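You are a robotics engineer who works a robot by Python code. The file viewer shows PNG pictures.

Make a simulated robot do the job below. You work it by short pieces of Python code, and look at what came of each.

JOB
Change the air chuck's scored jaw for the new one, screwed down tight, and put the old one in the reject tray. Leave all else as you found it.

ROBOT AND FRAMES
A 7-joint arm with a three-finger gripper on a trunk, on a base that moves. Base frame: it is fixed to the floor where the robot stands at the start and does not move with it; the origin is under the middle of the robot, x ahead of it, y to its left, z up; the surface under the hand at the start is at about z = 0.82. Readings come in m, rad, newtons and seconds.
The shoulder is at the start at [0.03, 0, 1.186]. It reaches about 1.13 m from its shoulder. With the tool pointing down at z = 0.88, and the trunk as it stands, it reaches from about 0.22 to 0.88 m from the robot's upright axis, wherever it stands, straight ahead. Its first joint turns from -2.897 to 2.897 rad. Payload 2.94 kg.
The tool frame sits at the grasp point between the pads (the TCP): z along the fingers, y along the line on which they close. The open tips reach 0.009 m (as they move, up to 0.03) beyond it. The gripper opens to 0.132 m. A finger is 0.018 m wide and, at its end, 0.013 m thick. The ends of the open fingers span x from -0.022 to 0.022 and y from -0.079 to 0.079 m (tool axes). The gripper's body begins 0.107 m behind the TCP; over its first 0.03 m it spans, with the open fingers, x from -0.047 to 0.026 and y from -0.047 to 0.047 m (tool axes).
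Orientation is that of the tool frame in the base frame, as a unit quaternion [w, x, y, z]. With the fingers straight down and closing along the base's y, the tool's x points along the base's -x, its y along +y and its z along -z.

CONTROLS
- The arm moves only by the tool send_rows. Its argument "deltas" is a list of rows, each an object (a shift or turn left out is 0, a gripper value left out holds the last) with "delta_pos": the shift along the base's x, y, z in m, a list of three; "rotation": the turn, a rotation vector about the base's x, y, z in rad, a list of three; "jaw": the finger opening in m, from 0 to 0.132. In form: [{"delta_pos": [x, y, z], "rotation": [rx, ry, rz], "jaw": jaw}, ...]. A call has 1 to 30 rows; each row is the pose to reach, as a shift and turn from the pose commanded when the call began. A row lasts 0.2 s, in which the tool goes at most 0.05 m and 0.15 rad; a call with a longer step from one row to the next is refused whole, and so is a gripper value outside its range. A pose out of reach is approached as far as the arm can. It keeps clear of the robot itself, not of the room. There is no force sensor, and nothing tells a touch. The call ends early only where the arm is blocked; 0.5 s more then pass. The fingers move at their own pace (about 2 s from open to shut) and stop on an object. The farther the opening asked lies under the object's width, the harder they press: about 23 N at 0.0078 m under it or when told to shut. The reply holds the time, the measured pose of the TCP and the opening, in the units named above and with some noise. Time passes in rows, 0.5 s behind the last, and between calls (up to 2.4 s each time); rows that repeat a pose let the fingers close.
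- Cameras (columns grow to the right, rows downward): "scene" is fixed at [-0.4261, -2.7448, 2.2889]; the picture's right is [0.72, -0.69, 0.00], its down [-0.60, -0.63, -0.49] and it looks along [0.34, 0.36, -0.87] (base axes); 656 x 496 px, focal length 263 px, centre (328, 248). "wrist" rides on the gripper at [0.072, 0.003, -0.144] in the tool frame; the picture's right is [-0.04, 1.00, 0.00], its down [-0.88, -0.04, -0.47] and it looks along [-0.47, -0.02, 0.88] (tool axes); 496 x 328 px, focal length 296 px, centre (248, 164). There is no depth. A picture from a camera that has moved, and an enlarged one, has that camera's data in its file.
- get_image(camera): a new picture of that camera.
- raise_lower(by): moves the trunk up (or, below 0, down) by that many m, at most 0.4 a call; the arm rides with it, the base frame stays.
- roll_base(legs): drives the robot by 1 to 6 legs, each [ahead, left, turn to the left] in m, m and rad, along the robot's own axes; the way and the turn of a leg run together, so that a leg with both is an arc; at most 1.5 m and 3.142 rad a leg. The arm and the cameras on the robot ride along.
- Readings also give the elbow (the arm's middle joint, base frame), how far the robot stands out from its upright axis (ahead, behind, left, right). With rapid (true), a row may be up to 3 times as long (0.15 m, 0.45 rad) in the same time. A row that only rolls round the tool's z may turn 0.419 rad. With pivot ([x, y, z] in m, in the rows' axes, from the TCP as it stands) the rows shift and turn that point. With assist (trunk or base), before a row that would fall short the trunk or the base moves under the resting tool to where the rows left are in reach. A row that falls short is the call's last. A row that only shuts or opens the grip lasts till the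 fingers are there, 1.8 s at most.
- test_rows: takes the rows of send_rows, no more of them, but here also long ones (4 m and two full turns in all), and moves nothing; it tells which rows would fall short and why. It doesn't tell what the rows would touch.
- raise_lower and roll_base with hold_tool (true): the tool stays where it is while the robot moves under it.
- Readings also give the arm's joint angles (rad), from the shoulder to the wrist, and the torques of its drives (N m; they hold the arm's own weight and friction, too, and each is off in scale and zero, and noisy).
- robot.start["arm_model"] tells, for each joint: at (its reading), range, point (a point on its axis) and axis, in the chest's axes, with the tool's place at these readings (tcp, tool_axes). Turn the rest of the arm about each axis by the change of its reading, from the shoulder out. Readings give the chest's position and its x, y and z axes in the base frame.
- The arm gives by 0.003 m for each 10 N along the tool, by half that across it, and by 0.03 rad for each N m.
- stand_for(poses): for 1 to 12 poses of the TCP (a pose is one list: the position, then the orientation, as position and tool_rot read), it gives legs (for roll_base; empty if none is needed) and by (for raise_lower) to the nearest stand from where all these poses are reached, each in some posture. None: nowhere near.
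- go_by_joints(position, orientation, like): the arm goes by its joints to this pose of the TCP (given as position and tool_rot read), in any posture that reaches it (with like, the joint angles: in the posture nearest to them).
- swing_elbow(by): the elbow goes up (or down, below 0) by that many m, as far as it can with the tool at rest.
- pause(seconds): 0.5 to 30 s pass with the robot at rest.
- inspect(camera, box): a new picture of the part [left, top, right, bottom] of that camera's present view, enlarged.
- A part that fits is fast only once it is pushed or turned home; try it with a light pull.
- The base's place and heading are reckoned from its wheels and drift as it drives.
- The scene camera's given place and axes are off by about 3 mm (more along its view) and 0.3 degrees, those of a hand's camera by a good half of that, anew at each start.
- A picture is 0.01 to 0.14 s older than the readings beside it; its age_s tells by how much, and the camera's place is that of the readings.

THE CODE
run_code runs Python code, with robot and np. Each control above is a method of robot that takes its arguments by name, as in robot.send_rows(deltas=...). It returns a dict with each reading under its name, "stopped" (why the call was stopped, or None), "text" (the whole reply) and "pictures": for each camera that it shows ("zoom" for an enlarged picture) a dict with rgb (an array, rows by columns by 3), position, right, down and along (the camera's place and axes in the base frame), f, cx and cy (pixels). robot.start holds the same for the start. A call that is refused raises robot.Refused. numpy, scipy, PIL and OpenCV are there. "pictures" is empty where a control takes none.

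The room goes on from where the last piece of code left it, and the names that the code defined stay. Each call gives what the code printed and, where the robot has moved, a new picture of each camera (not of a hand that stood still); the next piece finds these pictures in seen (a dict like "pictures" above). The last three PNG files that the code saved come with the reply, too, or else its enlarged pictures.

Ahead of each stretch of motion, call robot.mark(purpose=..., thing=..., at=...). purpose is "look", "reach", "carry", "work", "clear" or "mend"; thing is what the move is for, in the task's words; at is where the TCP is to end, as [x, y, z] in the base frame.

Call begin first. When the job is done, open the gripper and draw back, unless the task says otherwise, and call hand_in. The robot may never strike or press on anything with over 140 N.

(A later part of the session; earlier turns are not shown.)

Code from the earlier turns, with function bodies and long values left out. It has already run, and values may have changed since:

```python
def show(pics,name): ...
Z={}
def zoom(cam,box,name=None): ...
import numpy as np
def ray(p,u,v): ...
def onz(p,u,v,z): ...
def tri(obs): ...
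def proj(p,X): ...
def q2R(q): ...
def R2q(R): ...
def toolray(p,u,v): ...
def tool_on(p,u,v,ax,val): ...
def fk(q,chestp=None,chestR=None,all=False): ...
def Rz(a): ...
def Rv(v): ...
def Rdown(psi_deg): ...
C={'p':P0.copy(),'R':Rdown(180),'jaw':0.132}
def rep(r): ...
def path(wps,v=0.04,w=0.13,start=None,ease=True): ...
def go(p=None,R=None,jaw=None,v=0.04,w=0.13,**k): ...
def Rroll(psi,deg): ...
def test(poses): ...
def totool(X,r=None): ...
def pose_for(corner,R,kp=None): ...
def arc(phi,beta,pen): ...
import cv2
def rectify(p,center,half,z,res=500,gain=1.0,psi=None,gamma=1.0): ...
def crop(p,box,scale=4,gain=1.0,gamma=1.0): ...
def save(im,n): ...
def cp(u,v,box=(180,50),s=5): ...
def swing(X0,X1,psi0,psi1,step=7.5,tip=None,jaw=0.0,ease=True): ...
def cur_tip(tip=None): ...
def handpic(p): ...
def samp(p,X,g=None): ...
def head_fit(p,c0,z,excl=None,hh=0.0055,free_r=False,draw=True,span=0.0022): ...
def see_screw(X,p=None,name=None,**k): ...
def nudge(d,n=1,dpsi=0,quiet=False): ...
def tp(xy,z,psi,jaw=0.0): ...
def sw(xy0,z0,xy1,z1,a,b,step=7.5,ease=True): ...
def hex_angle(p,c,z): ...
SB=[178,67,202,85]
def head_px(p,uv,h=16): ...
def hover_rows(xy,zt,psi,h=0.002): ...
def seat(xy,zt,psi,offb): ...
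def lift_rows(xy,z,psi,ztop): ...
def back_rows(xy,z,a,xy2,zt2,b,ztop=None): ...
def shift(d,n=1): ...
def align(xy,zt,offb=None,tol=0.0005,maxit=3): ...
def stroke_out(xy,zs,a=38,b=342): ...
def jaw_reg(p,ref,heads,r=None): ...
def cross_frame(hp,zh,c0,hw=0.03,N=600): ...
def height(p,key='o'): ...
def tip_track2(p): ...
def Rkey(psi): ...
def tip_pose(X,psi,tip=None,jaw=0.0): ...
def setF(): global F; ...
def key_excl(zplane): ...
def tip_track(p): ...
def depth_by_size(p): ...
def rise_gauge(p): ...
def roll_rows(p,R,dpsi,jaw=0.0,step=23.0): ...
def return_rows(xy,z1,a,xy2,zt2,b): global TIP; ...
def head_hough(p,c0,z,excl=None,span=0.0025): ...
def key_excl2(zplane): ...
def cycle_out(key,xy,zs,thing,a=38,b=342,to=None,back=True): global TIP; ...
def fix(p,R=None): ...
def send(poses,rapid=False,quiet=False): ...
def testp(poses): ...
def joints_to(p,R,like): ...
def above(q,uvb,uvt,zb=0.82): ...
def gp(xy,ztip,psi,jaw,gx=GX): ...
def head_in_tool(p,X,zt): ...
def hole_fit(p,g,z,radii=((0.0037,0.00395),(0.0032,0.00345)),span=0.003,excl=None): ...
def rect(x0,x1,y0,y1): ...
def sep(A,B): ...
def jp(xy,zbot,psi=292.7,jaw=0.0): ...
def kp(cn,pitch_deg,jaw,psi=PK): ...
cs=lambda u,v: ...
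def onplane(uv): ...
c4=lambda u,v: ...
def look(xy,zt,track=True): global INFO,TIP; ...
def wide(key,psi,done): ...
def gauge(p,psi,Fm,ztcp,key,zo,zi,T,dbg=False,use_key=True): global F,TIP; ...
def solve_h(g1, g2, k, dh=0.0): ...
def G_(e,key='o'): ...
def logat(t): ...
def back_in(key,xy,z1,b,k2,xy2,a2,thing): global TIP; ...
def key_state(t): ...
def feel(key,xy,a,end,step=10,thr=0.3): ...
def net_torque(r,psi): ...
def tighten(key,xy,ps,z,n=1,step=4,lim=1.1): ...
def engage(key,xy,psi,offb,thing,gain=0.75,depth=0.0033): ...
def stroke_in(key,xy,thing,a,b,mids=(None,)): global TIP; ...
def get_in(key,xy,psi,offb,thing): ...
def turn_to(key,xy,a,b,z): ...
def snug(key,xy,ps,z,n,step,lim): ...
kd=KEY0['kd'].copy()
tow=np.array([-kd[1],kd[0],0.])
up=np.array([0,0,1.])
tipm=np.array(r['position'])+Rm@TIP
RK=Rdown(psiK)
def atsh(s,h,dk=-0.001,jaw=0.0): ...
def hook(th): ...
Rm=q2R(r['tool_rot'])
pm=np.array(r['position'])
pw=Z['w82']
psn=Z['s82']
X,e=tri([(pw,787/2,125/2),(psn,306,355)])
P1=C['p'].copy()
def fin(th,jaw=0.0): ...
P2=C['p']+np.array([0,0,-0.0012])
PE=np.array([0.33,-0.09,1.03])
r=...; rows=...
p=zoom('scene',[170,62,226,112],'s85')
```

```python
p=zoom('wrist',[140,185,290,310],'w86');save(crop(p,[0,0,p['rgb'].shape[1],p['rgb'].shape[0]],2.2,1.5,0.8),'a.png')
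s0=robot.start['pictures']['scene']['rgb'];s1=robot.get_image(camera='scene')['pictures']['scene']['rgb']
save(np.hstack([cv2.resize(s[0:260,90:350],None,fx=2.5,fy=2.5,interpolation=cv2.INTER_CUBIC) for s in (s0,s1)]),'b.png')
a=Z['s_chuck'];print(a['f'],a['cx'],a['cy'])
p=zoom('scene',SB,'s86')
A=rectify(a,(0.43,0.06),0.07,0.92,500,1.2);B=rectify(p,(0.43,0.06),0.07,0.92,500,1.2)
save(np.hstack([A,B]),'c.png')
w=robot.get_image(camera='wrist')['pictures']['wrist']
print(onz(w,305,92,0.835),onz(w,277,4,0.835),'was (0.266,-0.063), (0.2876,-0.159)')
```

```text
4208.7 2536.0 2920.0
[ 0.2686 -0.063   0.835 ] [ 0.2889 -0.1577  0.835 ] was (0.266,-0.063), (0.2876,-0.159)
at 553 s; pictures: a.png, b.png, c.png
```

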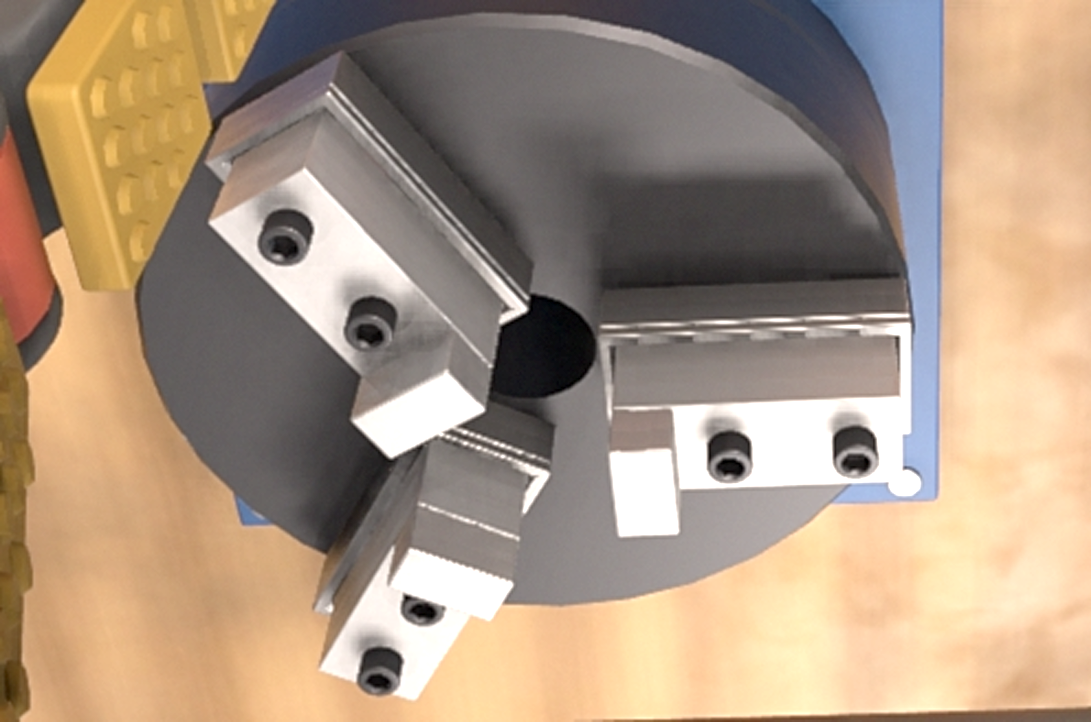

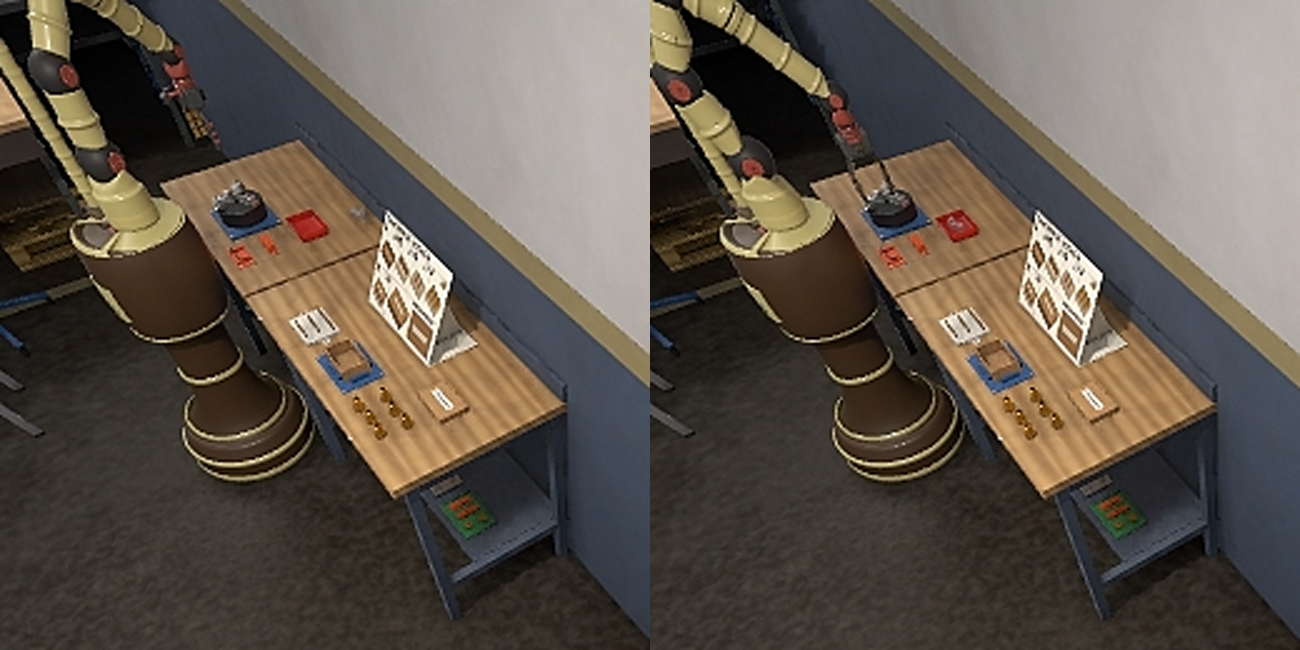

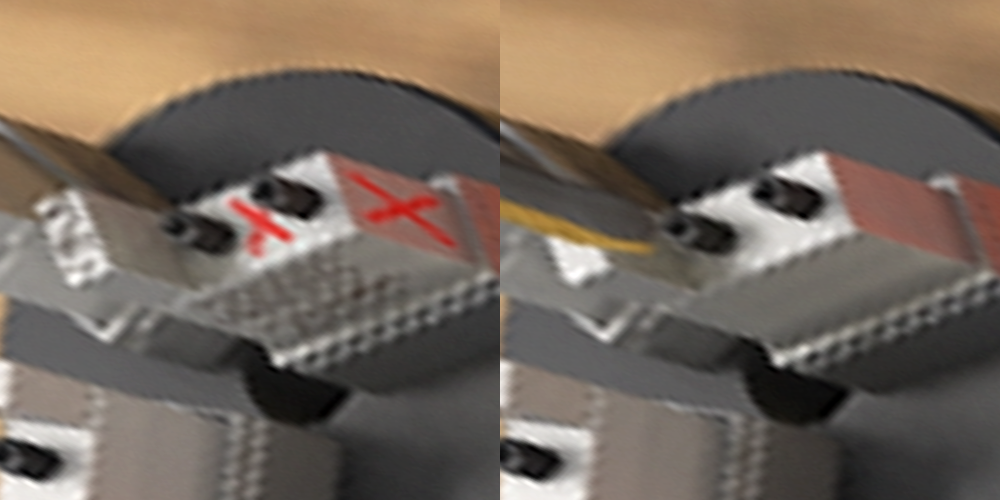

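Request:
hand_in()

```text
Handed in.
```

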